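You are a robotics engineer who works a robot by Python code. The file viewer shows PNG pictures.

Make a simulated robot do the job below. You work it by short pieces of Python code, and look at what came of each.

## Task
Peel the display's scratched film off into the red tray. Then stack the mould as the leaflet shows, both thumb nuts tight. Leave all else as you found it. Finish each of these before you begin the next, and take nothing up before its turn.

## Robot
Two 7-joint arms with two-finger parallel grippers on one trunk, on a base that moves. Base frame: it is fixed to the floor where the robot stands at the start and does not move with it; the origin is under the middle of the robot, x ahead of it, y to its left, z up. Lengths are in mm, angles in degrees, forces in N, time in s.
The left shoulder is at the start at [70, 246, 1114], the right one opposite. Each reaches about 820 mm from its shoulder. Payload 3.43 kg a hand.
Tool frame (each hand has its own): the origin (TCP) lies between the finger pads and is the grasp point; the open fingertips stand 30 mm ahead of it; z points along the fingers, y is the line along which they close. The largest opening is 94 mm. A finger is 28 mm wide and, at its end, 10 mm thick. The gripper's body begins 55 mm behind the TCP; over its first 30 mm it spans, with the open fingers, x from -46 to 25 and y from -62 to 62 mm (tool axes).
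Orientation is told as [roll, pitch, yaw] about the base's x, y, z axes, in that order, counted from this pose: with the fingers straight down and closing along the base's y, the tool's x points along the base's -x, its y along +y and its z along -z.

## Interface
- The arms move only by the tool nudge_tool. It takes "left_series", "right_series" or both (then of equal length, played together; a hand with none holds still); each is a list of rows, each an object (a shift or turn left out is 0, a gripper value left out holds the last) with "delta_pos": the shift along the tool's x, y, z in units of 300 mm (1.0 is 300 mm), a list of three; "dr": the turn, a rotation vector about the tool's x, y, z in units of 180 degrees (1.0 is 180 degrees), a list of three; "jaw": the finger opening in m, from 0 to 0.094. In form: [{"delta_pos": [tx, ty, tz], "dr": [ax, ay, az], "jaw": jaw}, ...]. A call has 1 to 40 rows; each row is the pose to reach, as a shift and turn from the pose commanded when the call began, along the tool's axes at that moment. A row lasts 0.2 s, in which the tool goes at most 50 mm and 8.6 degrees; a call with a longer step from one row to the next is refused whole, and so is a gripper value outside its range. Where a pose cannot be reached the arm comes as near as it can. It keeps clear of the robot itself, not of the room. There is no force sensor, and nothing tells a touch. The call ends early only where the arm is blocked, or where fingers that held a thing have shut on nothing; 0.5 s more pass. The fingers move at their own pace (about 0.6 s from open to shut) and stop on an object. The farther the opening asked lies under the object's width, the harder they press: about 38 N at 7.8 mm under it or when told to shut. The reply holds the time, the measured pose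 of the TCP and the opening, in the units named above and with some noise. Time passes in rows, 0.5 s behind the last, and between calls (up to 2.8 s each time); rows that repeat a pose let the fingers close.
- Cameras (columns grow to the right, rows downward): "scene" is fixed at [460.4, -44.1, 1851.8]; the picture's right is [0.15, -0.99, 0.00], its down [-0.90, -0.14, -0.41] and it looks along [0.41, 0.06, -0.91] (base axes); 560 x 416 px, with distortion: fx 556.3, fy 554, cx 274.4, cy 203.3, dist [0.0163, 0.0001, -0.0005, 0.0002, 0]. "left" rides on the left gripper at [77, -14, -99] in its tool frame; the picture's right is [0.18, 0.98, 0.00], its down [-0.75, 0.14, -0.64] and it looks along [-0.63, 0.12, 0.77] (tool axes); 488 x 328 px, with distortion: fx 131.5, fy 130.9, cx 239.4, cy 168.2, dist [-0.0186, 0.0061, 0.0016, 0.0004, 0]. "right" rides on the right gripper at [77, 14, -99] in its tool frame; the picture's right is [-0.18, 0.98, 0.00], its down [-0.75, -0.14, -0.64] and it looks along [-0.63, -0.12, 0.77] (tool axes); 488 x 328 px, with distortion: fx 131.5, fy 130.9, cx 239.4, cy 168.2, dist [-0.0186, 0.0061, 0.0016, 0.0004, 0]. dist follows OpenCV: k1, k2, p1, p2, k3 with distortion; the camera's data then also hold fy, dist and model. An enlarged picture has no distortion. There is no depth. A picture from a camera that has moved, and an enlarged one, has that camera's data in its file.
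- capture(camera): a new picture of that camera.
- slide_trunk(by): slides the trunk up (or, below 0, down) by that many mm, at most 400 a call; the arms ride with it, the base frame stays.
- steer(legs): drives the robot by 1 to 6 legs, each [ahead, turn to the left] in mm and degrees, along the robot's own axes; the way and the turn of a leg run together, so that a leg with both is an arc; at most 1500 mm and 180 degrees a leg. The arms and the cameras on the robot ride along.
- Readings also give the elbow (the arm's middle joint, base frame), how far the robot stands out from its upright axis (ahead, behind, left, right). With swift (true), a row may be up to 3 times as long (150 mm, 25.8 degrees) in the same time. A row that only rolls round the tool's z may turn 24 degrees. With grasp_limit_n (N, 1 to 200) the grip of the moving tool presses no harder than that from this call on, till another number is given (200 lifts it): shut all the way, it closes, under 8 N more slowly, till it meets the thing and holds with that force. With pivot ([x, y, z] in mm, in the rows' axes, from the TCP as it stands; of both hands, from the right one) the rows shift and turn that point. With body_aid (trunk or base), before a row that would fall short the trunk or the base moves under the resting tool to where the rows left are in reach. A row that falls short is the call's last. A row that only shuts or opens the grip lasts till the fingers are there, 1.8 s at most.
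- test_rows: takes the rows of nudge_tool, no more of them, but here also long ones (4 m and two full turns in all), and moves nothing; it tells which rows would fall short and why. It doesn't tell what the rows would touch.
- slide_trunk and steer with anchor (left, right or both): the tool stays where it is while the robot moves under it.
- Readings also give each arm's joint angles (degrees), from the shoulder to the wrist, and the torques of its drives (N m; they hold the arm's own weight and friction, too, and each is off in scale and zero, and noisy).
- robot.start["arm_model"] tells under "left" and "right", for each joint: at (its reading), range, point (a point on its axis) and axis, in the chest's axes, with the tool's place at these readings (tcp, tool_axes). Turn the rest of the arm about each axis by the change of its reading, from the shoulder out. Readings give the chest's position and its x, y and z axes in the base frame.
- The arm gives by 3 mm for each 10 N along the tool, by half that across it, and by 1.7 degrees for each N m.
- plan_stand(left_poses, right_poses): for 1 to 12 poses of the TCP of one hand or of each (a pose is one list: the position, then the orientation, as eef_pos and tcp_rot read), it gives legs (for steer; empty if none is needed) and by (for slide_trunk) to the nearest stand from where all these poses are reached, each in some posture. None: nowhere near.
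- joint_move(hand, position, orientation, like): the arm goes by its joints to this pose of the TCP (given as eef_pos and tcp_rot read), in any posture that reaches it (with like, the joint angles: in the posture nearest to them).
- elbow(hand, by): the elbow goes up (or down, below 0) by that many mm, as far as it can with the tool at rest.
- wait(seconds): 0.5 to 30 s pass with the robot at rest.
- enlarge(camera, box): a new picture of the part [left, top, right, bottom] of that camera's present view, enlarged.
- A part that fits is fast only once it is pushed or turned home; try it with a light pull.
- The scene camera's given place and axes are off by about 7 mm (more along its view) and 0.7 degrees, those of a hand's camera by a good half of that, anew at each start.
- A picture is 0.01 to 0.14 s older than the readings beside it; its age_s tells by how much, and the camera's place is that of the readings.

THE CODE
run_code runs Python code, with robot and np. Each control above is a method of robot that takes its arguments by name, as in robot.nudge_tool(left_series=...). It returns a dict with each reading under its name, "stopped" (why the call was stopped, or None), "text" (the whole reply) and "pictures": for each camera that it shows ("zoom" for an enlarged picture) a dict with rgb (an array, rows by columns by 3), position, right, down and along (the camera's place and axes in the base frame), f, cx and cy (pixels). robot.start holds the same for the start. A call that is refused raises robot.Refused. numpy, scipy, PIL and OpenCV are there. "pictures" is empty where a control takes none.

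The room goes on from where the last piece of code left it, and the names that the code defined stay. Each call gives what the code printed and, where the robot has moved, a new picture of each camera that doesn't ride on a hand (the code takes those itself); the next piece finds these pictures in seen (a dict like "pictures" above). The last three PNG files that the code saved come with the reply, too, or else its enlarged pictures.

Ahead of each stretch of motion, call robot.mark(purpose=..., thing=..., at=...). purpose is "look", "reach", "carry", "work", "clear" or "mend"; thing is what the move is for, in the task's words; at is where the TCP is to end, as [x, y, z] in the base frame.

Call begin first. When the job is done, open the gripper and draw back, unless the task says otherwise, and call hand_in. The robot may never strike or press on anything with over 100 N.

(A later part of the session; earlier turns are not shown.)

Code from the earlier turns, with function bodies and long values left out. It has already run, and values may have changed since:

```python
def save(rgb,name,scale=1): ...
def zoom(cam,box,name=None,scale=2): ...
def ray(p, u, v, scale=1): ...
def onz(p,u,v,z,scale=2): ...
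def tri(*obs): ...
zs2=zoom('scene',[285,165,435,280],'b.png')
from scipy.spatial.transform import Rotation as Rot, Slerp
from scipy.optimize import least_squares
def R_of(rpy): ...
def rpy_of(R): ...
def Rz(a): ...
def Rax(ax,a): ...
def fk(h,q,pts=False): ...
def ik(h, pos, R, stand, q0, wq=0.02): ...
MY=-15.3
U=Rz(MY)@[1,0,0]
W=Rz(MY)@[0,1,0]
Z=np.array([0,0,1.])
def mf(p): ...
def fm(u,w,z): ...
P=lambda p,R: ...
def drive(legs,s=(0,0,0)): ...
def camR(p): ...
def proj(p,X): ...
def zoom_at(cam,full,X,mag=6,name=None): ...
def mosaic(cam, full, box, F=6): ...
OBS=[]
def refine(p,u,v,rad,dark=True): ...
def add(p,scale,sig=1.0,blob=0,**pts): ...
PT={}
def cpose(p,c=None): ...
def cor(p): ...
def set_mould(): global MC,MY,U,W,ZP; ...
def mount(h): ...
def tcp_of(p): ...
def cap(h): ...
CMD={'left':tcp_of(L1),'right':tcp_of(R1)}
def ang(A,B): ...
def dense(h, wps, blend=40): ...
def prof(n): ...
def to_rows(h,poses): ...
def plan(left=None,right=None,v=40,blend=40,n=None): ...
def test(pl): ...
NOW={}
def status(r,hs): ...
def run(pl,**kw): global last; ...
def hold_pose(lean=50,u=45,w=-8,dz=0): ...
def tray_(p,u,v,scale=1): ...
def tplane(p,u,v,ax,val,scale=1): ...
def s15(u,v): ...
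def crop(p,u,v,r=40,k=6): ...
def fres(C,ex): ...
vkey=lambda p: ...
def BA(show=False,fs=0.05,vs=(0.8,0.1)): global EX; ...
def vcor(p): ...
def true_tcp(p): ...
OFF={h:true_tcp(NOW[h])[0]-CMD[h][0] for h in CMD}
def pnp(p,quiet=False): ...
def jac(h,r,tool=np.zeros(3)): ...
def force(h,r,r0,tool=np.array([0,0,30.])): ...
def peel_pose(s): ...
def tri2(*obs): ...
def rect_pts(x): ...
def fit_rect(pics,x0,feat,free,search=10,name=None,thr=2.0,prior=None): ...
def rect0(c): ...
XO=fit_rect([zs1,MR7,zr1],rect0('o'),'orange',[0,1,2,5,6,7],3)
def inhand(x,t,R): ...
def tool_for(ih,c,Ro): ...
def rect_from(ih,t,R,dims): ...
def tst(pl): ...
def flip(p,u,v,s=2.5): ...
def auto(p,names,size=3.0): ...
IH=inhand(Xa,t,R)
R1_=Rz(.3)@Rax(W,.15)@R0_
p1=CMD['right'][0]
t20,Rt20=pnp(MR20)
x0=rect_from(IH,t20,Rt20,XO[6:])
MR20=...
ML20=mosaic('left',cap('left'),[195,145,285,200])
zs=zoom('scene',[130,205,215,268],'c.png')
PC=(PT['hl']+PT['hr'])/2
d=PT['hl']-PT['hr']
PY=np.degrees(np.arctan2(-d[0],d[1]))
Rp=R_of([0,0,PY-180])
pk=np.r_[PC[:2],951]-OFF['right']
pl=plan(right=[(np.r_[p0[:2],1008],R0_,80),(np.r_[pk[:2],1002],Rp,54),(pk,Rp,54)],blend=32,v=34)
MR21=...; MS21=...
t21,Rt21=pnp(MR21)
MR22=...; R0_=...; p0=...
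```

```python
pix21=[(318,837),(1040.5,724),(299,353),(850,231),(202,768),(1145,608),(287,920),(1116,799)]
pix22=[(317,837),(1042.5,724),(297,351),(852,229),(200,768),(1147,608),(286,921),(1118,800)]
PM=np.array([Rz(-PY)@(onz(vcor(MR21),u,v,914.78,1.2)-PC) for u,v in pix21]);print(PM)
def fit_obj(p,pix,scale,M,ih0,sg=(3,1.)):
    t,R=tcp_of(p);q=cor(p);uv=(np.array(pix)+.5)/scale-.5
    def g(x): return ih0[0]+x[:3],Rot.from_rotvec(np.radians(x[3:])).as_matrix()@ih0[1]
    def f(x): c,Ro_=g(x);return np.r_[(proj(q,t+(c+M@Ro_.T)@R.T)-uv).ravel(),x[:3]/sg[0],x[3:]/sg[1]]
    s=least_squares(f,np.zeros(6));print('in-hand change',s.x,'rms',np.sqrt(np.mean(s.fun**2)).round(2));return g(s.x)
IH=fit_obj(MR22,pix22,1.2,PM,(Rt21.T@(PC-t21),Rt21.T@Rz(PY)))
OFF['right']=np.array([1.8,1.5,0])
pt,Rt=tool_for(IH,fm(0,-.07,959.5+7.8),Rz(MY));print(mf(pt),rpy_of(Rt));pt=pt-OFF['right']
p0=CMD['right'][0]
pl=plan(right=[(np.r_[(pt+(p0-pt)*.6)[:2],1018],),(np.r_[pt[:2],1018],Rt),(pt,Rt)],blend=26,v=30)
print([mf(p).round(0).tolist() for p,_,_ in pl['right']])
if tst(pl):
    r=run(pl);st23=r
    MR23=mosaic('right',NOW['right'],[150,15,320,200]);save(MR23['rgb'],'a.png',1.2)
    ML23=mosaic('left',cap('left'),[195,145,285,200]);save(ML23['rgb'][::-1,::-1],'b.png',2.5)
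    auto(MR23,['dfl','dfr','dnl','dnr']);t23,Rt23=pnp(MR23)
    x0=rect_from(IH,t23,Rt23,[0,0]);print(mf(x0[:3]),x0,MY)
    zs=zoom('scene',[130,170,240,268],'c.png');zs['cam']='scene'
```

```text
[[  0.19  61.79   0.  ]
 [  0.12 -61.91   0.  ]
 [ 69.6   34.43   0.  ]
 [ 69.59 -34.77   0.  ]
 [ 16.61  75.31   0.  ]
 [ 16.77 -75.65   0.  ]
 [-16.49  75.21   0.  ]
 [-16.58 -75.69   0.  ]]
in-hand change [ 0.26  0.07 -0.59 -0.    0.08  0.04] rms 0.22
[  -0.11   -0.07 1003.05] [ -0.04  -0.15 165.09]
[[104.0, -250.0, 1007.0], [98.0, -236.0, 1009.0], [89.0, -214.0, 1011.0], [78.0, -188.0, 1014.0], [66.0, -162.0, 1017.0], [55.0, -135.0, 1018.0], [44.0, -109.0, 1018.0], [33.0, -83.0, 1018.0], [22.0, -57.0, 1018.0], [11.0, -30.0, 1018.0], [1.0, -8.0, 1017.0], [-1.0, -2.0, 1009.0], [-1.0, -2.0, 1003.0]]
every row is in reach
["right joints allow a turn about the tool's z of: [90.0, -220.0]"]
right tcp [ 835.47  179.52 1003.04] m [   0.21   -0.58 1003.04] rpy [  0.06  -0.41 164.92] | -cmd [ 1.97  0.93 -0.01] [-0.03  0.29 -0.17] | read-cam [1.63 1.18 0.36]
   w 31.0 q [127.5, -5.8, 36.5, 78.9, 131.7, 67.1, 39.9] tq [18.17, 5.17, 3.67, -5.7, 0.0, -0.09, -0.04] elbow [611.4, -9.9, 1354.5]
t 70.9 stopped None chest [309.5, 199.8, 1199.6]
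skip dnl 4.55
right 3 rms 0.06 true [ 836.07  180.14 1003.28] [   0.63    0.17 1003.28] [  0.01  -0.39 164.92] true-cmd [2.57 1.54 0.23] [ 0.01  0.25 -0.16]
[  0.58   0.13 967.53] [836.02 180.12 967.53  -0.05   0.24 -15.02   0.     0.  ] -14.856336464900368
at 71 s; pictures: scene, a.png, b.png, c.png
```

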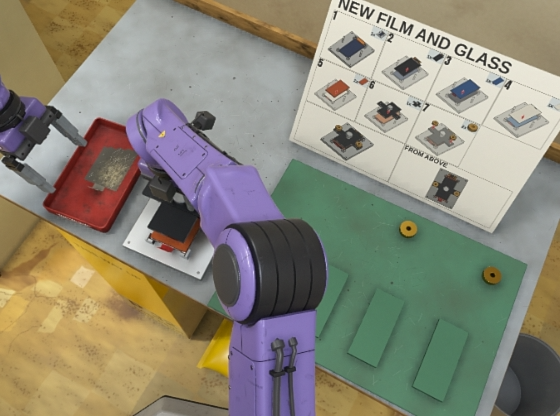

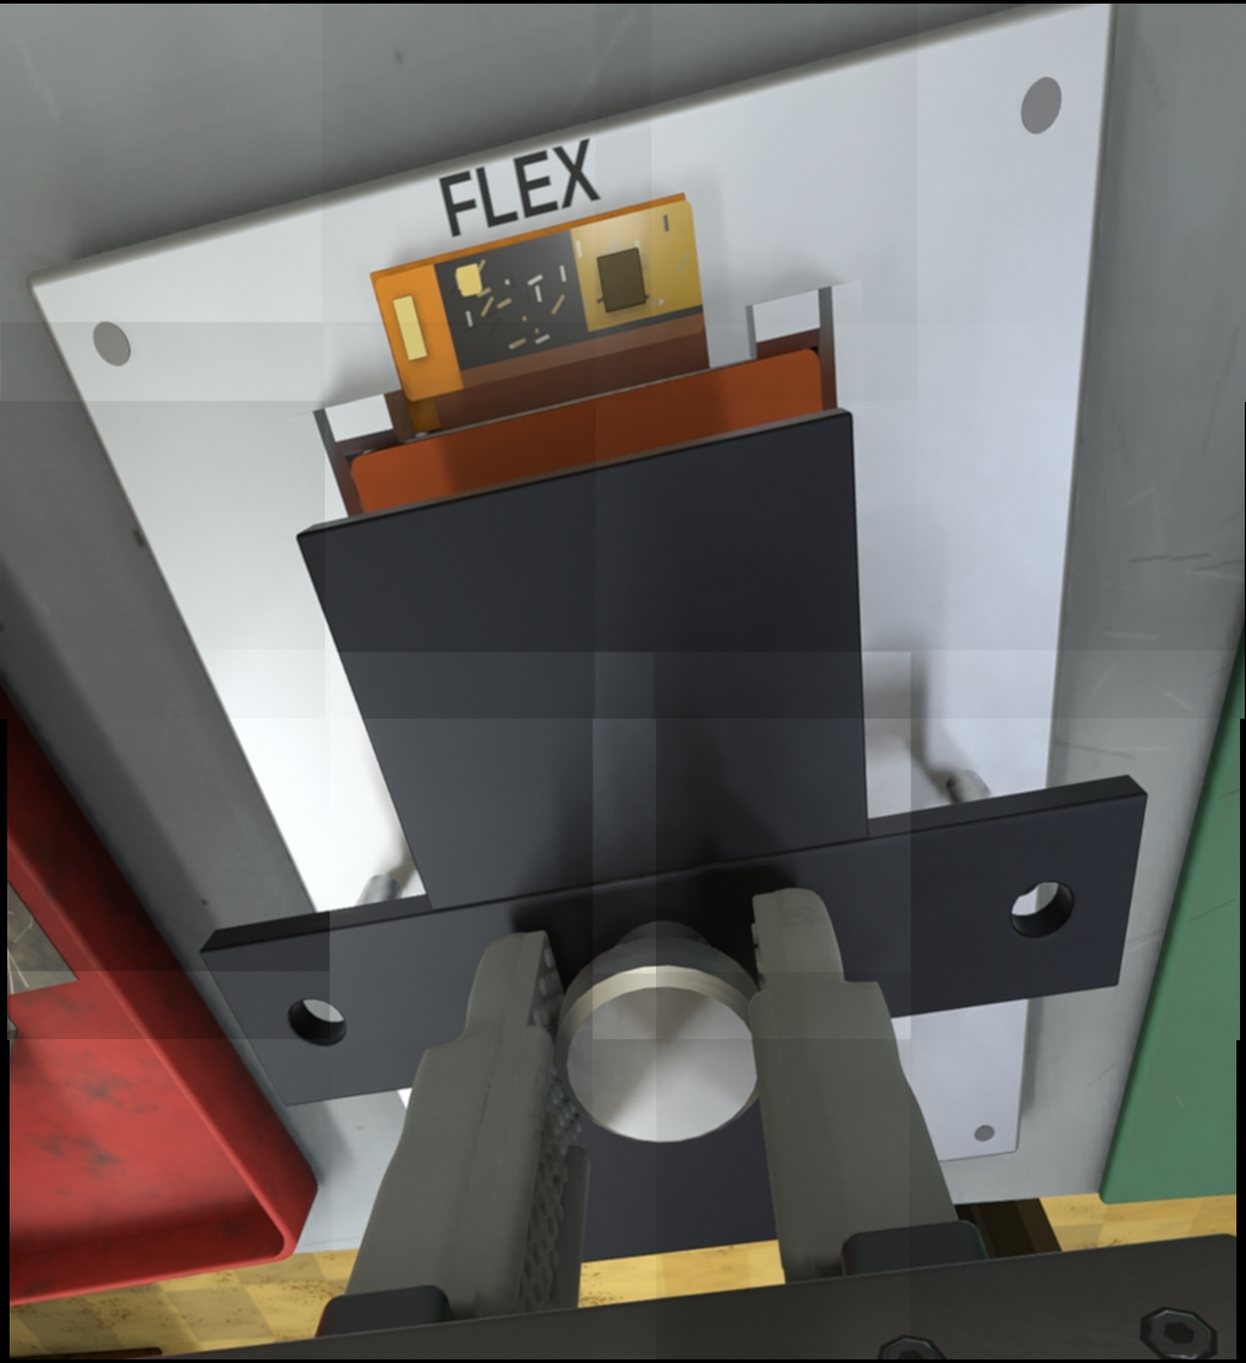

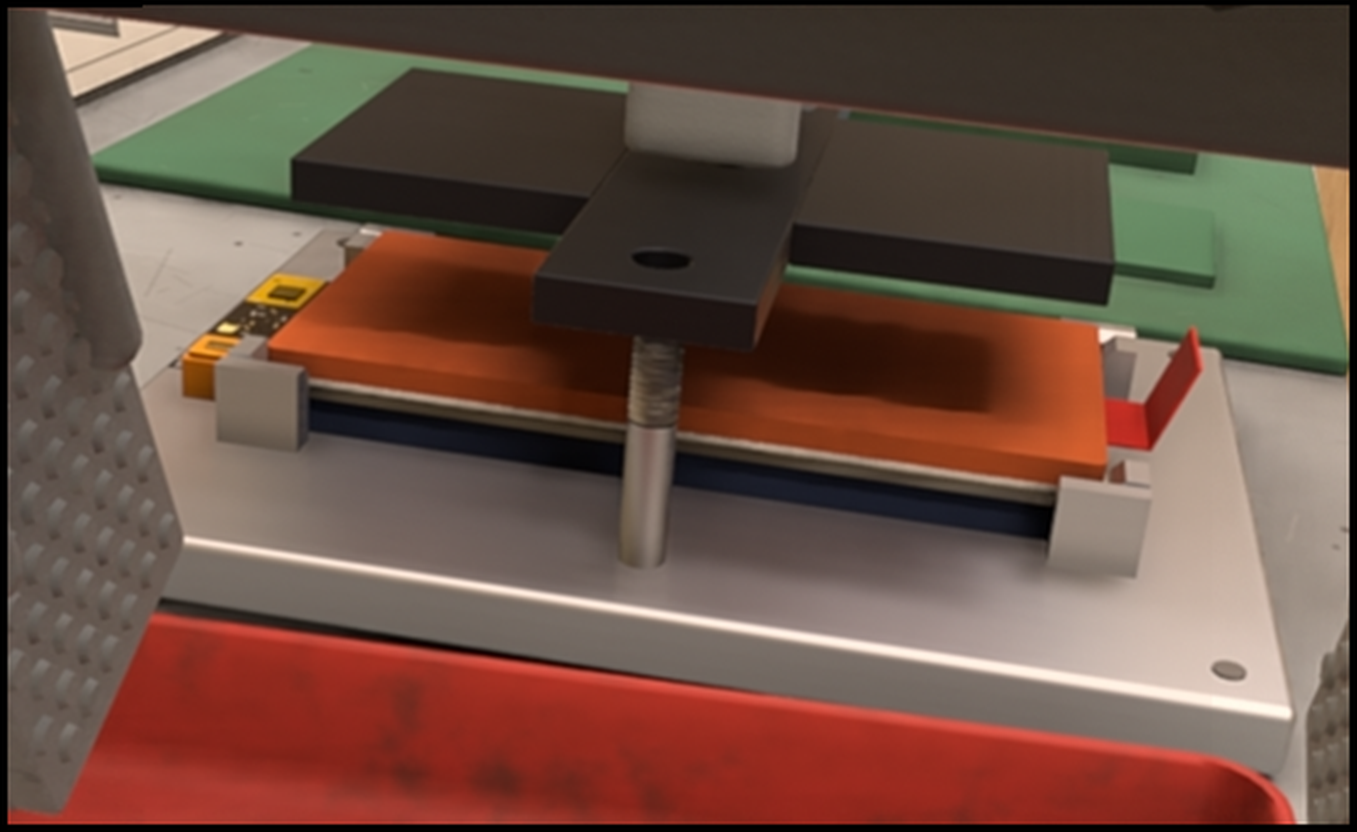

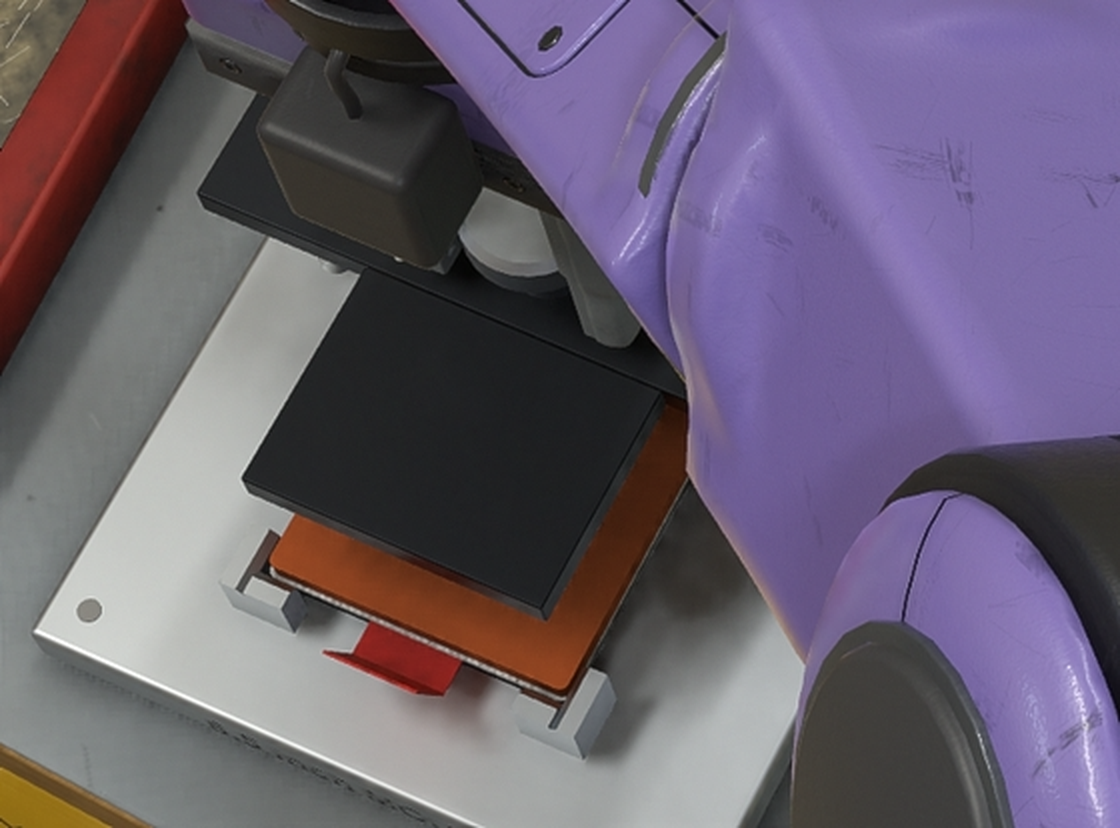

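```python
print('scene check',[mf(onz(cor(zs),u,v,967.3)) for u,v in[(242,477),(541,609),(197,192)]])
p0,R0_=CMD['right'];R1_=Rz(.12)@Rax(W,-.15)@R0_;d=-U*.35-W*.1
r=run({'right':[(p0+d*a-Z*b,R1_,None) for a,b in((1,2),(1,5),(1,8),(1,11))]});st24=r
force('right',st24,st23)
lag=tcp_of(NOW['right'])[0][2]-CMD['right'][0][2]
if lag<1.8:
    r=run({'right':[(p0+d-Z*b,R1_,None) for b in(15,20,24,27,28.4)]});st25=r;force('right',st25,st23)
MR25=mosaic('right',NOW['right'],[120,0,335,200]);save(MR25['rgb'],'a.png',1.)
ML25=mosaic('left',cap('left'),[195,145,285,200]);save(ML25['rgb'][::-1,::-1],'b.png',2.5)
auto(MR25,['dfl','dfr','dnr']);t25,Rt25=pnp(MR25)
x0=rect_from(IH,t25,Rt25,[0,0]);print(mf(x0[:3]),x0,MY)
```

```text
scene check [array([-68.84,  34.99, 967.3 ]), array([-69.36, -34.45, 967.3 ]), array([-16.06,  75.66, 967.3 ])]
["right joints allow a turn about the tool's z of: [90.0, -220.0]"]
right tcp [835.48 179.75 991.74] m [  0.15  -0.36 991.74] rpy [ -0.11   0.06 165.03] | -cmd [ 2.34  1.16 -0.31] [ 0.05 -0.07 -0.17] | read-cam [0.22 1.65 0.36]
   w 31.0 q [126.5, -5.9, 36.2, 79.3, 131.3, 65.1, 41.1] tq [17.89, 4.77, 3.89, -6.2, -0.17, -0.11, 0.02] elbow [615.1, -8.6, 1351.8]
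t 72.1 stopped None chest [309.3, 200.1, 1199.6]
right force on hand (u,w,z) [-0.59  0.29  0.36] resid [-0.24 -0.54  0.55 -0.42 -0.05  0.03  0.06]
["right joints allow a turn about the tool's z of: [90.0, -220.0]"]
right tcp [835.54 179.03 974.72] m [  0.4   -1.04 974.72] rpy [ -0.27   0.11 165.01] | -cmd [2.41 0.44 0.07] [ 0.2  -0.16 -0.19] | read-cam [0.76 2.37 1.08]
   w 31.0 q [125.0, -6.8, 35.1, 79.3, 132.1, 62.6, 42.1] tq [17.06, 3.83, 3.62, -4.87, 0.1, 0.12, -0.08] elbow [622.4, -9.0, 1343.7]
t 73.6 stopped None chest [310.4, 200.7, 1199.3]
right force on hand (u,w,z) [1.08 0.32 2.11] resid [ 0.14 -0.83  0.1  -0.16 -0.03  0.01 -0.04]
right 3 rms 0.22 true [835.28 180.07 975.31] [ -0.12  -0.1  975.31] [ -0.3   -0.01 164.89] true-cmd [2.15 1.48 0.66] [ 0.25 -0.06 -0.32]
[  0.08   0.06 939.56] [835.51 180.17 939.56   0.26  -0.14 -15.06   0.     0.  ] -14.856336464900368
at 74 s; pictures: scene, a.png, b.png
```

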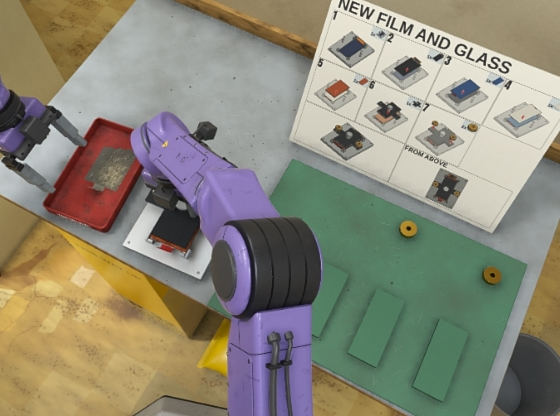

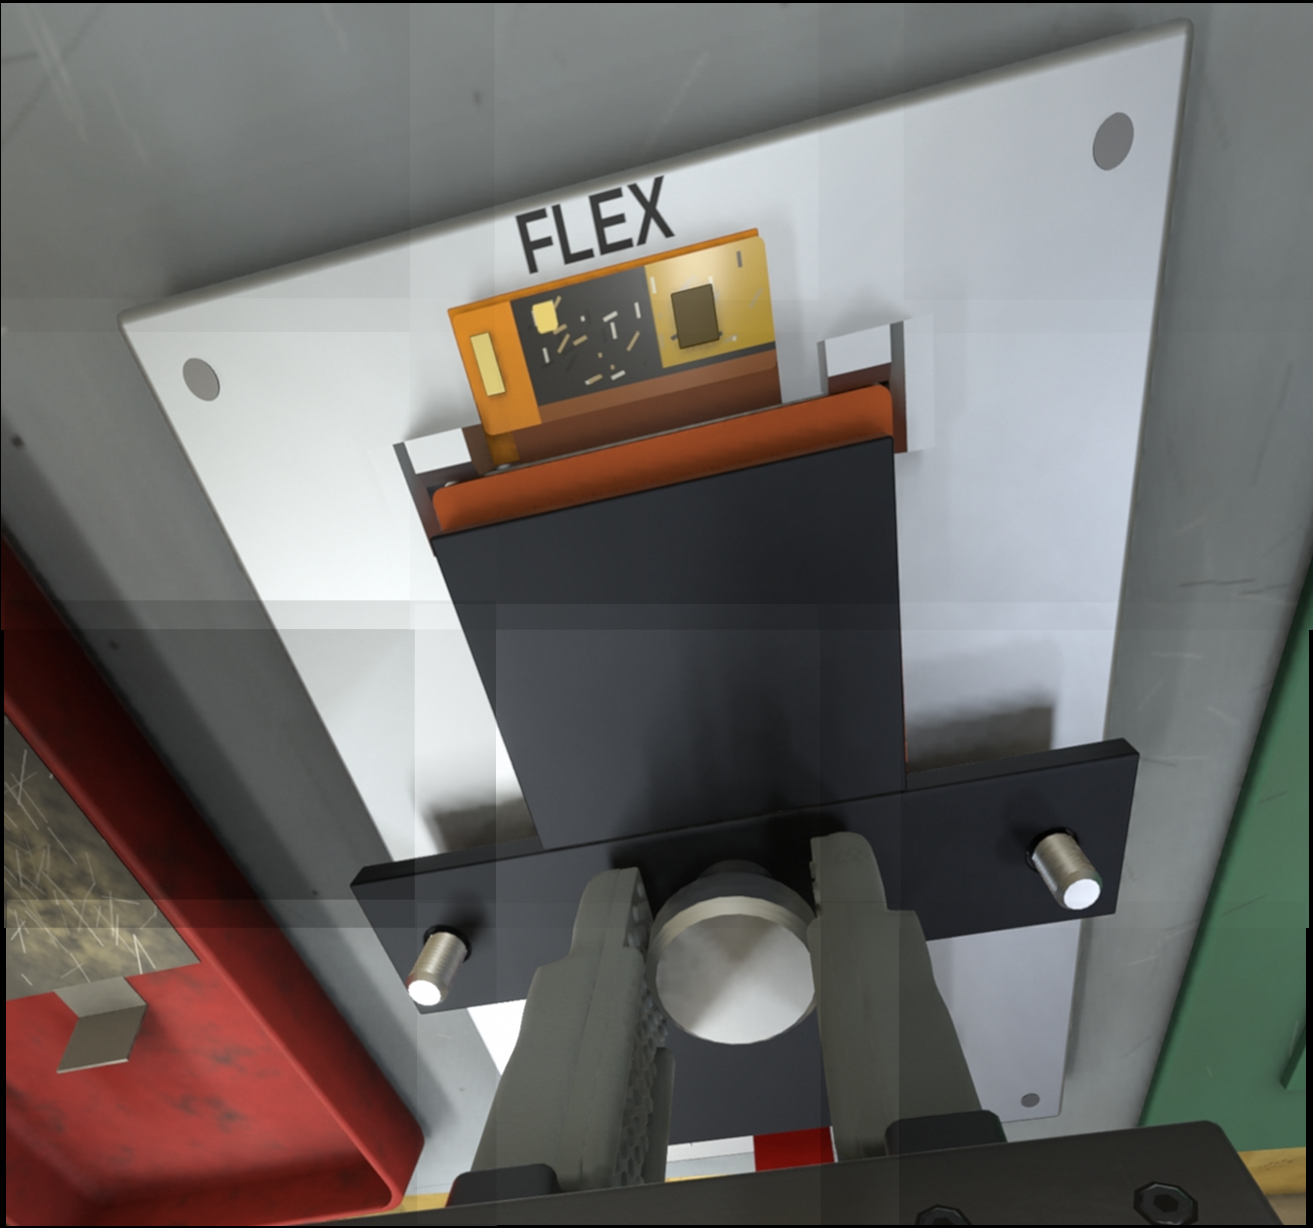

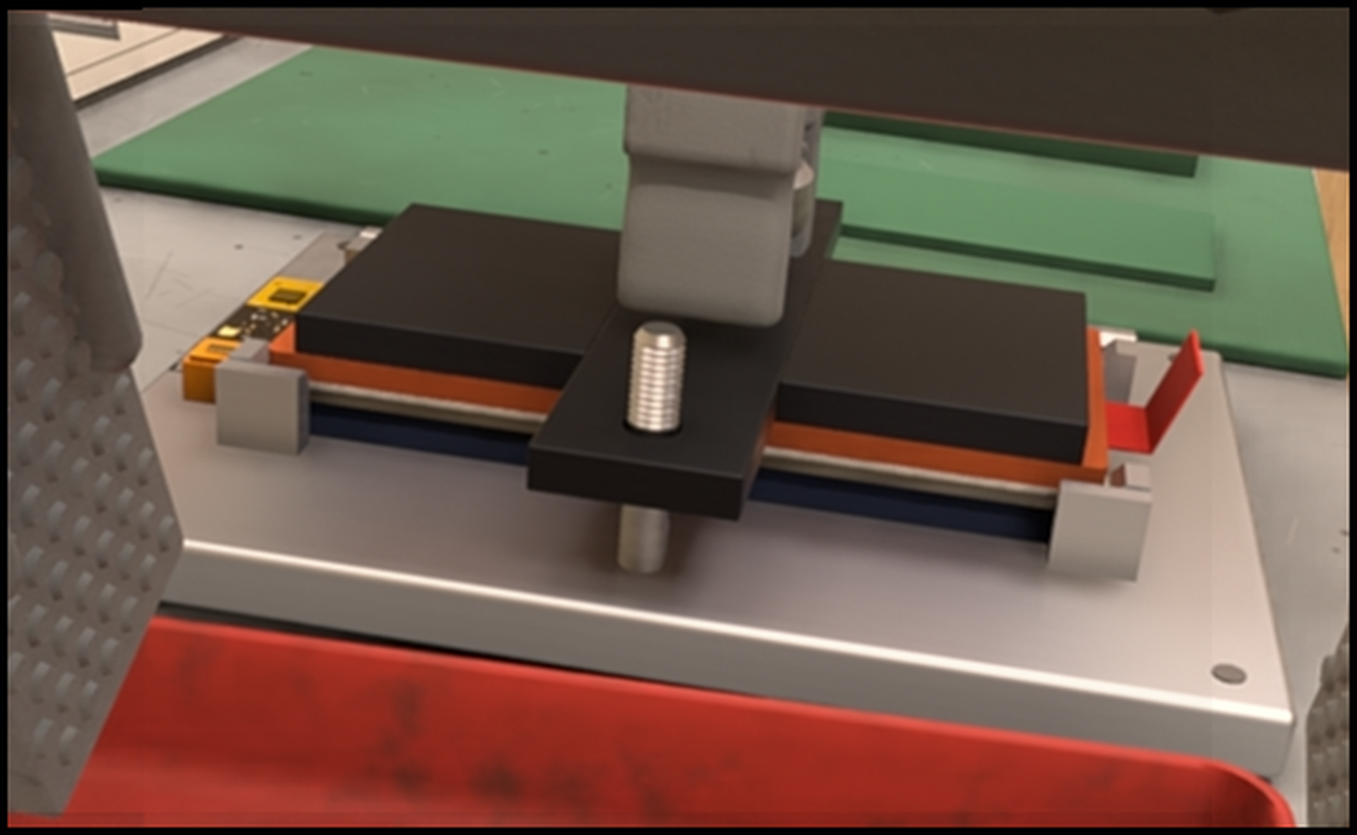

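```python
p0,R0_=CMD['right']
robot.mark(purpose='clear',thing='the press plate',at=p0.tolist())
r=run({'right':[(p0,R0_,48)]})
OFF['right']=np.array([3.,.9,-.8]);Rn=R_of([0,0,-100]);pn=np.r_[PT['nut1'][:2],939.8]-OFF['right']
pl=plan(right=[(np.r_[p0[:2],1014],Rz(6)@R0_,48),(np.r_[(p0+(pn-p0)*.25)[:2],1012],Rz(27)@R0_,48),(pn+Z*42,Rz(-6)@Rn,48),(pn,Rn,48)],blend=30,v=34)
print([mf(p).round(0).tolist() for p,_,_ in pl['right']])
ext=[(pn+Z*40,Rn,None),(fm(0,0,1015),R_of([0,0,-10]),None),(fm(0,62,1015),R_of([0,0,0]),None),(fm(0,62,985),R_of([0,0,0]),None)]+[(fm(0,62,985),R_of([0,0,-a]),None) for a in(80,160,240,280,300,310,320,330)]
print(len(pl['right']));tst({'right':pl['right']+ext})
if tst(pl):
    robot.mark(purpose='reach',thing='the first thumb nut',at=np.r_[PT['nut1'][:2],939.8].tolist())
    r=run(pl);st26=r
    MR26=mosaic('right',NOW['right'],[160,90,320,200]);save(MR26['rgb'],'a.png',1.3)
    MS26=mosaic('scene',cap('scene'),[120,148,255,285]);save(MS26['rgb'],'b.png',1.2)
```

```text
["right joints allow a turn about the tool's z of: [90.0, -220.0]"]
right tcp [833.23 181.14 975.5 ] m [ -2.37   0.41 975.5 ] rpy [ -0.22   0.11 165.34] | -cmd [0.09 2.55 0.85] [ 0.15 -0.15  0.13] | read-cam [2.57 0.36 0.1 ]
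   w 48.2 q [124.9, -6.9, 35.1, 79.3, 132.1, 62.6, 41.8] tq [16.04, 3.77, 3.35, -5.73, 0.07, 0.02, -0.05] elbow [618.5, -7.8, 1342.6]
t 74.2 stopped None chest [310.1, 200.7, 1199.3]
[[-2.0, -2.0, 981.0], [-2.0, -2.0, 999.0], [2.0, -14.0, 1014.0], [12.0, -43.0, 1013.0], [23.0, -73.0, 1013.0], [33.0, -102.0, 1011.0], [43.0, -132.0, 1008.0], [54.0, -162.0, 1005.0], [64.0, -192.0, 1002.0], [75.0, -222.0, 999.0], [85.0, -252.0, 996.0], [96.0, -282.0, 993.0], [106.0, -312.0, 990.0], [117.0, -342.0, 987.0], [127.0, -372.0, 983.0], [130.0, -382.0, 964.0], [130.0, -382.0, 947.0], [130.0, -382.0, 941.0]]
18
every row is in reach
every row is in reach
["right joints allow a turn about the tool's z of: [280.0, -80.0]"]
right tcp [ 867.13 -222.4   939.63] m [ 133.86 -380.95  939.63] rpy [  -0.1     0.14 -100.32] | -cmd [ 3.78 -0.07 -0.97] [ 0.16  0.07 -0.32] | read-cam [1.17 0.6  1.37]
   w 48.2 q [120.3, 40.6, 24.6, 75.0, 110.8, 68.4, -91.8] tq [15.86, -2.59, 5.58, -3.73, -0.07, -0.09, -0.03] elbow [575.3, -233.9, 1291.2]
t 78.2 stopped None chest [309.7, 200.9, 1197.5]
at 78 s; pictures: scene, a.png, b.png
```

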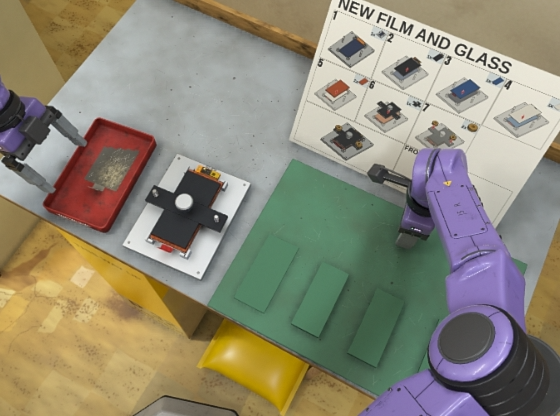

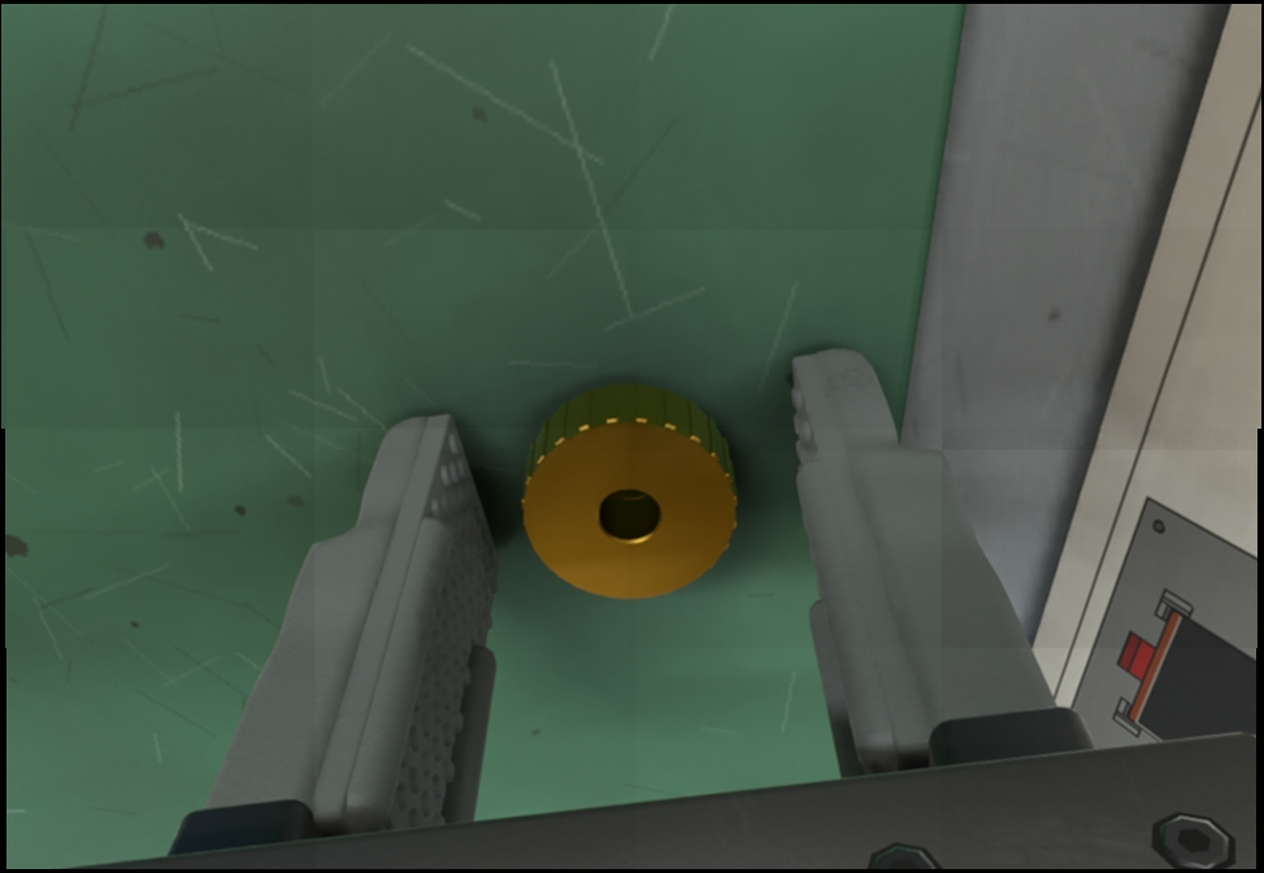

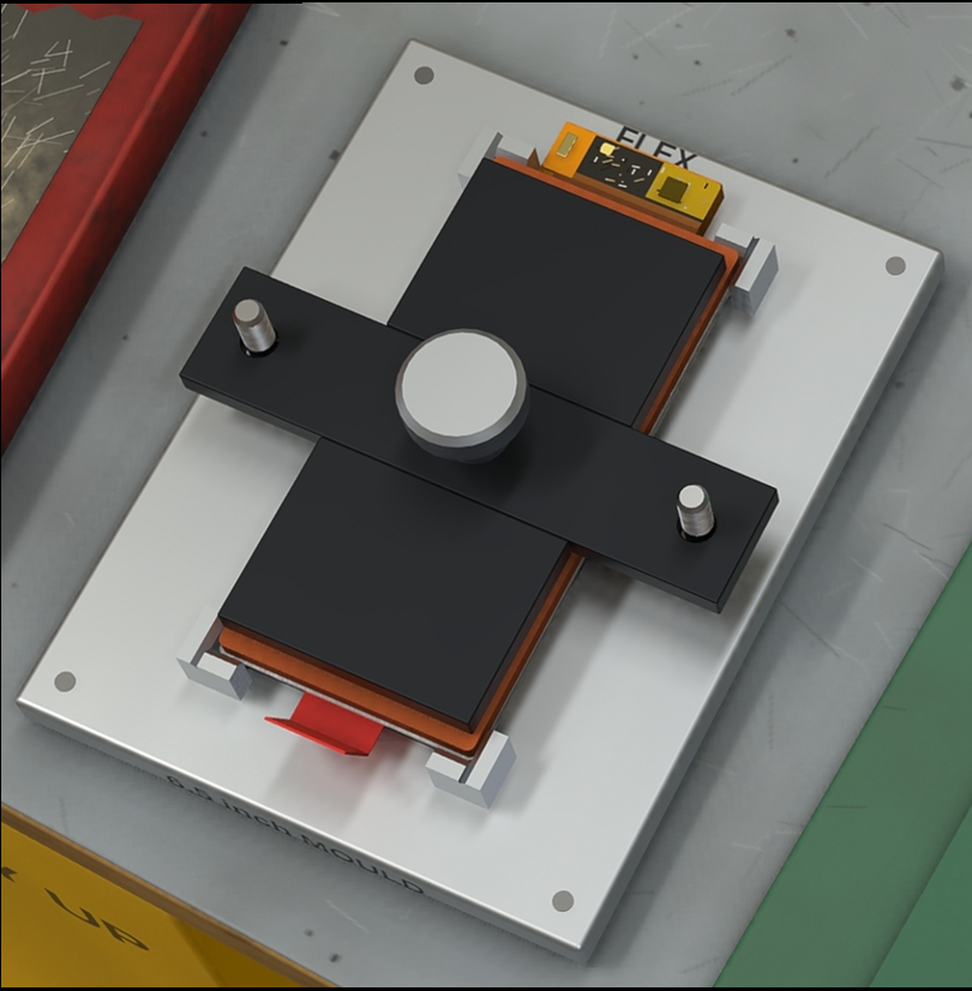

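```python
add(MR26,1.3,1,nut1=(630,516),sp3=(154,241),sp5=(240,510),sp6=(135,624))
t26,Rt26=pnp(MR26);print('nut in tool',Rt26.T@(PT['nut1']-t26))
zt=(Rt26.T@(PT['nut1']-t26))[2]
print([tplane(MR26,u,v,2,zt,1.3) for u,v in[(524,505),(737,505),(630,420),(630,599),(599,516),(661,516),(630,489),(630,544)]])
z=zoom_at('right',NOW['right'],PT['nut1'],12);a=z['rgb'].astype(float);save(np.clip((a/255)**.55*300,0,255),'a.png',2)
```

```text
right 4 rms 0.41 true [ 867.16 -221.65  940.13] [ 133.7  -380.22  940.13] [  -0.14    0.14 -100.28] true-cmd [ 3.81  0.69 -0.47] [ 0.16  0.11 -0.28]
nut in tool [ 0.02 -0.79 17.31]
[array([  4.39, -15.14,  17.31]), array([-0.86, 14.39, 17.31]), array([15.  ,  1.92, 17.31]), array([-14.96,  -3.43,  17.31]), array([ 0.71, -5.1 , 17.31]), array([-0.83,  3.57, 17.31]), array([ 4.39,  0.03, 17.31]), array([-4.87, -1.63, 17.31])]
at 78 s; pictures: a.png
```

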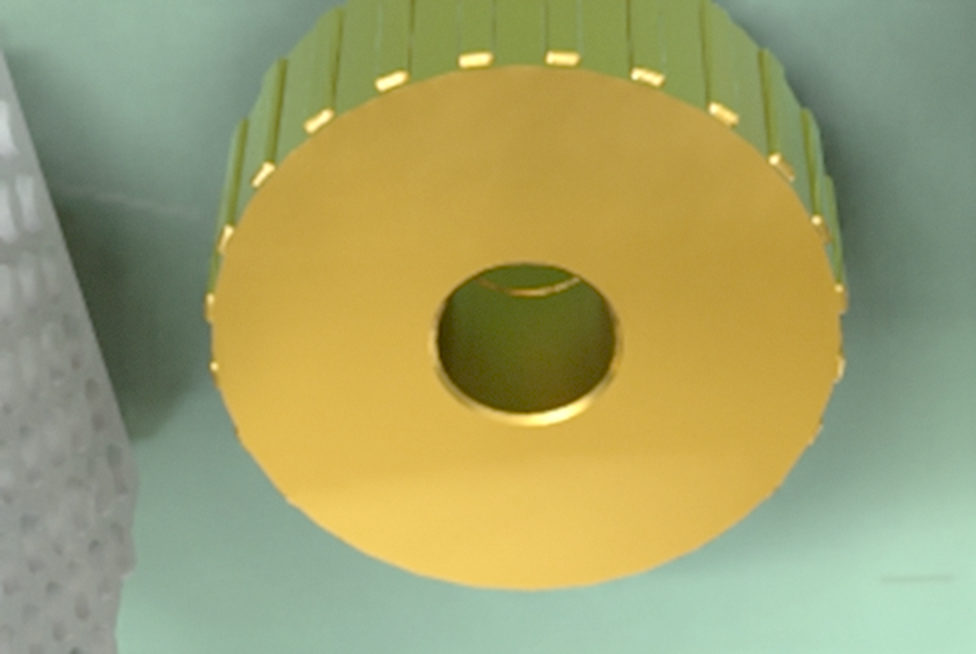

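```python
p0,R0_=CMD['right']
robot.mark(purpose='carry',thing='the first thumb nut onto the left stud',at=np.r_[PT['sl'][:2],985].tolist())
OFF['right']=np.array([2.2,1.5,0.2]);Rs=R_of([0,0,0]);ps=np.r_[PT['sl'][:2],992.3]-OFF['right']
pl=plan(right=[(p0+Z*40,Rz(4)@R0_),(np.r_[(p0+(ps-p0)*.6)[:2],1016],Rz(60)@R0_),(np.r_[ps[:2],1014],Rz(-3)@Rs),(ps,Rs)],blend=34,v=36)
pl['right']=[(p0,R0_,0)]+pl['right']
print([mf(p).round(0).tolist() for p,_,_ in pl['right']])
if tst(pl):
    r=run(pl);st27=r
    MR27=mosaic('right',NOW['right'],[95,0,320,200]);save(MR27['rgb'],'a.png',1.1)
    ML27=mosaic('left',cap('left'),[195,145,285,200]);save(ML27['rgb'][::-1,::-1],'b.png',2.5)
    auto(MR27,['dnl','dnr']);t27,Rt27=pnp(MR27);print('stud in tool',Rt27.T@(PT['sl']-t27))
```

```text
[[130.0, -382.0, 941.0], [130.0, -382.0, 948.0], [130.0, -382.0, 966.0], [126.0, -367.0, 983.0], [116.0, -334.0, 987.0], [106.0, -302.0, 991.0], [96.0, -269.0, 996.0], [87.0, -236.0, 1000.0], [77.0, -203.0, 1004.0], [67.0, -170.0, 1009.0], [57.0, -138.0, 1013.0], [47.0, -105.0, 1016.0], [38.0, -71.0, 1015.0], [28.0, -38.0, 1015.0], [18.0, -5.0, 1015.0], [8.0, 28.0, 1014.0], [0.0, 54.0, 1011.0], [-2.0, 60.0, 999.0], [-2.0, 60.0, 992.0]]
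every row is in reach
["right joints allow a turn about the tool's z of: [240.0, -20.0]"]
right tcp [850.04 238.48 991.54] m [ -0.83  60.14 991.54] rpy [-0.08 -0.02  0.05] | -cmd [ 0.93  0.02 -0.56] [-0.08 -0.02  0.05] | read-cam [ 0.66  1.52 -0.24]
   w 28.4 q [112.0, -6.8, 52.9, 64.1, 106.8, 80.6, -149.9] tq [17.55, 3.64, 5.62, -3.96, 0.06, -0.03, 0.02] elbow [641.7, 0.0, 1288.1]
t 82.9 stopped None chest [310.3, 201.3, 1200.0]
right 2 rms 0.12 true [850.56 238.45 991.94] [ -0.32  60.24 991.94] [-0.09 -0.04 -0.05] true-cmd [ 1.45 -0.01 -0.16] [-0.09 -0.04 -0.05]
stud in tool [-0.73  1.57 35.93]
at 83 s; pictures: scene, a.png, b.png
```

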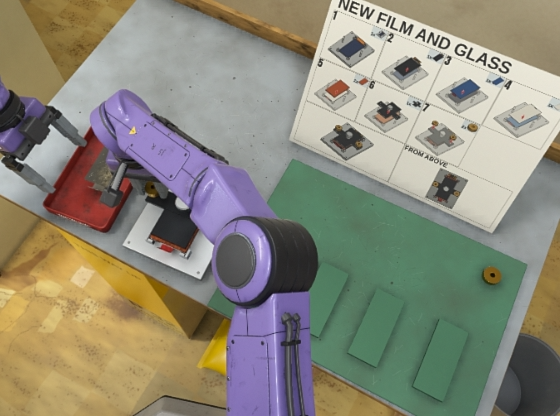

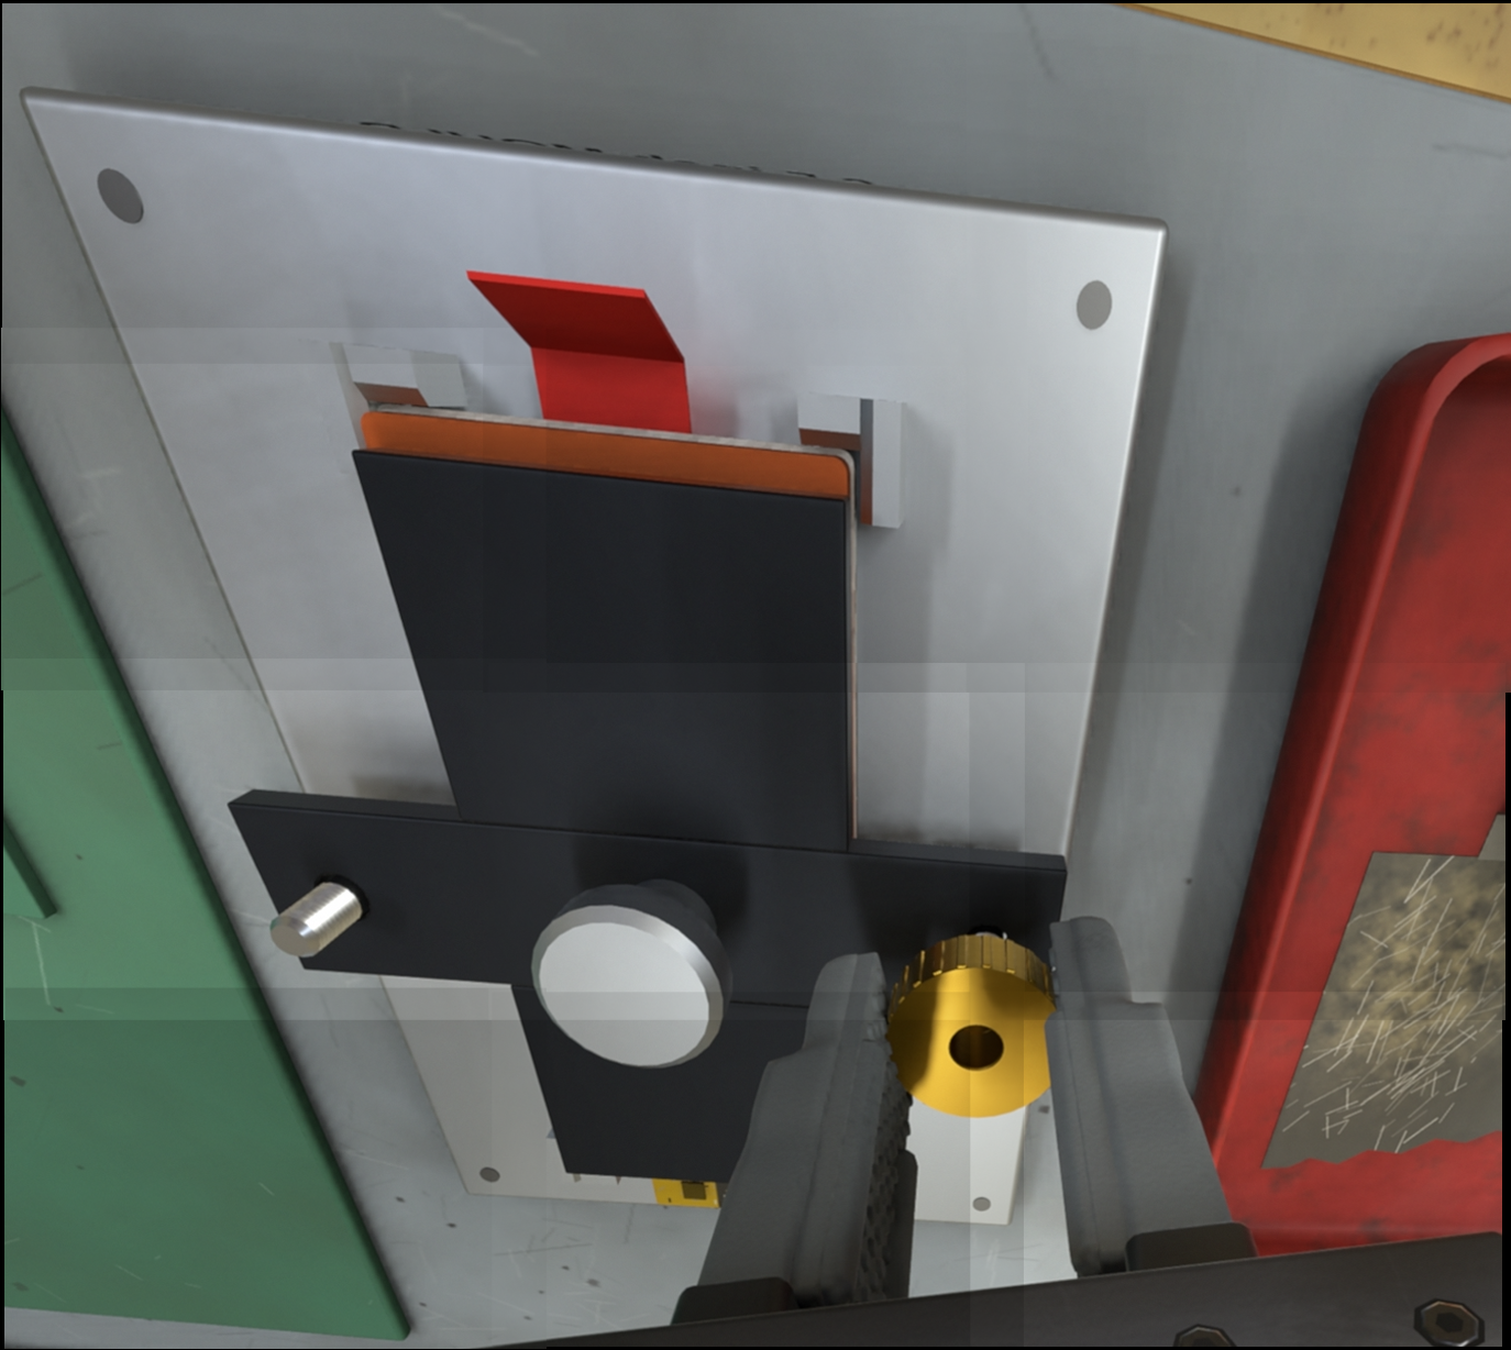

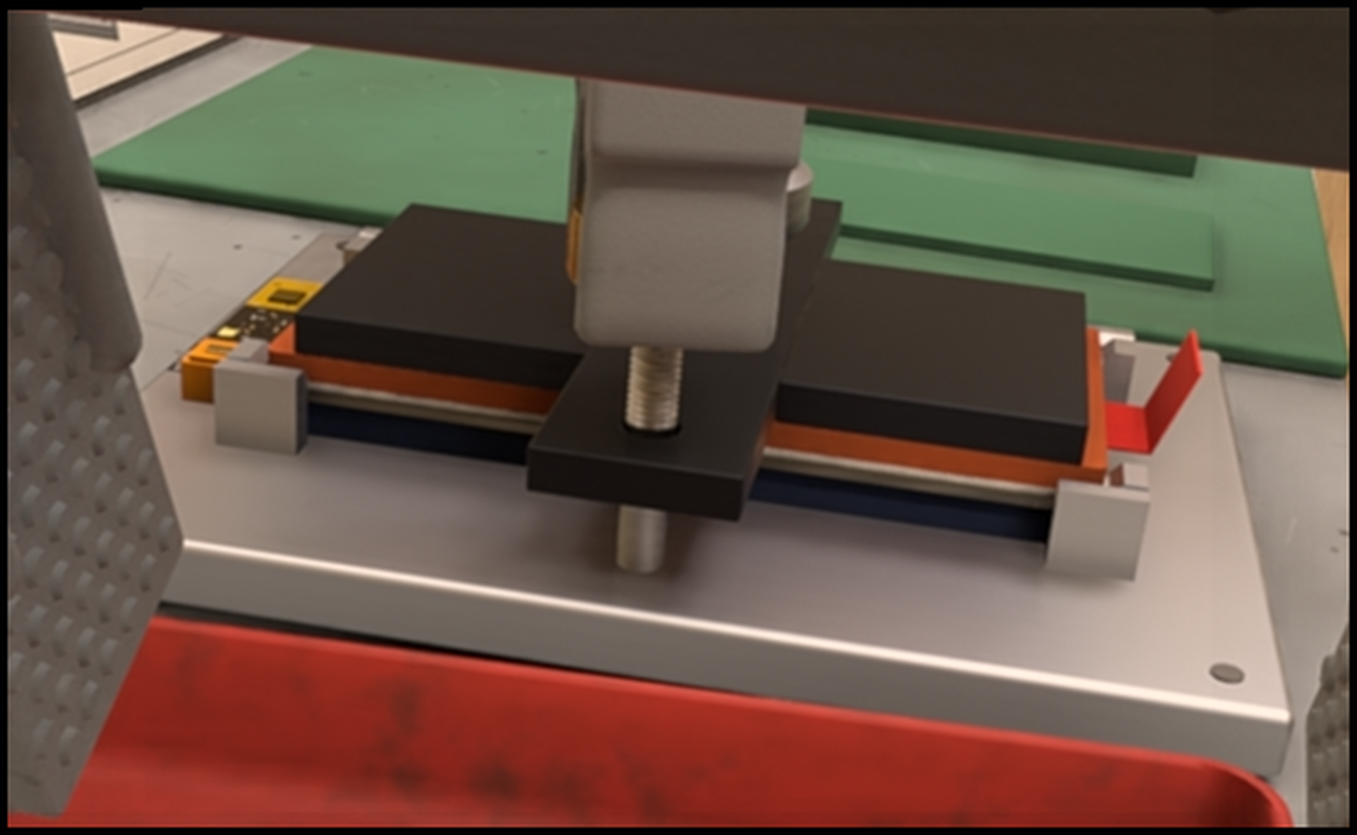

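```python
auto(MR27,['dfl','dfr']);add(MR27,1.1,1,sr=(291,938));t27,Rt27=pnp(MR27)
print('stud in tool',Rt27.T@(PT['sl']-t27))
print('nut in tool',tplane(MR27,976,1047.5,2,17.3,1.1),[tplane(MR27,u,v,2,17.3,1.1) for u,v in[(976,967),(976,1117)]])
zs=zoom('scene',[125,165,195,220],'a.png');zs['cam']='scene'
print(proj(cor(zs),np.r_[PT['sl'][:2],974.6])*2+.5,proj(cor(zs),np.r_[t27[:2],974.6])*2+.5)
```

```text
right 5 rms 0.94 true [850.56 238.4  992.14] [ -0.3   60.19 992.14] [-0.04 -0.05 -0.04] true-cmd [ 1.45 -0.06  0.04] [-0.04 -0.05 -0.04]
stud in tool [-0.72  1.59 36.14]
nut in tool [-0.05 -0.07 17.3 ] [array([14.88,  2.55, 17.3 ]), array([-14.77,  -2.65,  17.3 ])]
[443.2  321.77] [454.5  329.32]
at 83 s; pictures: a.png
```

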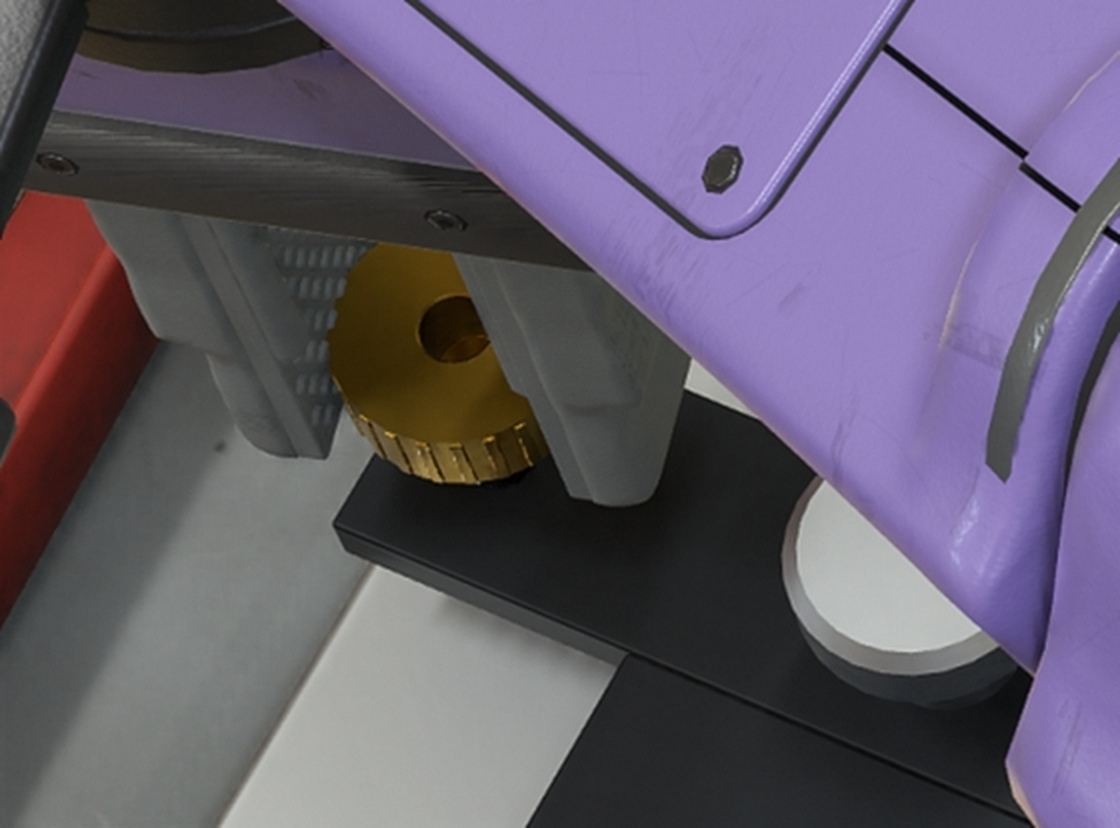

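```python
def look(name=None,box=[60,0,420,200],side=True,quiet=False):
    full=cap('right');q=cor(full);got=[]
    for n in('dfl','dfr','dnl','dnr'):
        a=proj(q,PT[n])
        if ((PT[n]-q['position'])@q['along'])>20 and 8<a[0]<480 and 6<a[1]<215:
            z=zoom_at('right',full,PT[n],6);z['cam']='right';k=len(OBS)
            import io,contextlib
            with contextlib.redirect_stdout(io.StringIO()): auto(z,[n])
            if len(OBS)>k: got.append(n)
    zn=zoom('right',[196,108,286,180],name);zn['cam']='right'
    if got: t,R=pnp(zn,quiet)
    else: t,R=tcp_of(zn)
    zl=None
    if side:
        zl=zoom('left',[220,158,262,198]);zl['cam']='left';save(zl['rgb'][::-1,::-1],'b.png',2)
    print(got);return t,R,zn,zl
p0,R0_=CMD['right'];d=np.r_[(PT['sl']-t27)[:2],0]
r=run({'right':[(p0+d*a-Z*b,R0_,None) for a,b in((1,.7),(1,2),(1,4.5),(1,7.5))]});st28=r
force('right',st28,st27);t,R,zn,zl=look('a.png');print('stud in tool',R.T@(PT['sl']-t))
```

```text
["right joints allow a turn about the tool's z of: [240.0, -20.0]"]
right tcp [852.13 241.63 983.58] m [  0.38  63.72 983.58] rpy [-0.11  0.04 -0.02] | -cmd [ 2.26  1.61 -1.02] [-0.11  0.04 -0.02] | read-cam [ 1.77 -1.53  1.62]
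   w 28.4 q [110.8, -7.4, 52.7, 63.0, 106.6, 80.4, -149.9] tq [17.96, 3.23, 6.0, -5.09, -0.05, -0.19, -0.06] elbow [645.0, 1.9, 1285.2]
t 84.1 stopped None chest [310.5, 201.1, 1200.0]
right force on hand (u,w,z) [-0.73 -0.65 -0.86] resid [-0.2  -0.58  0.12 -0.64 -0.02  0.03 -0.08]
right 4 rms 0.5 true [851.84 240.33 984.53] [  0.43  62.39 984.53] [-0.16  0.06 -0.09] true-cmd [ 1.97  0.31 -0.07] [-0.16  0.06 -0.09]
['dfl', 'dfr', 'dnl', 'dnr']
stud in tool [ 0.49 -0.3  28.53]
at 84 s; pictures: scene, a.png, b.png
```

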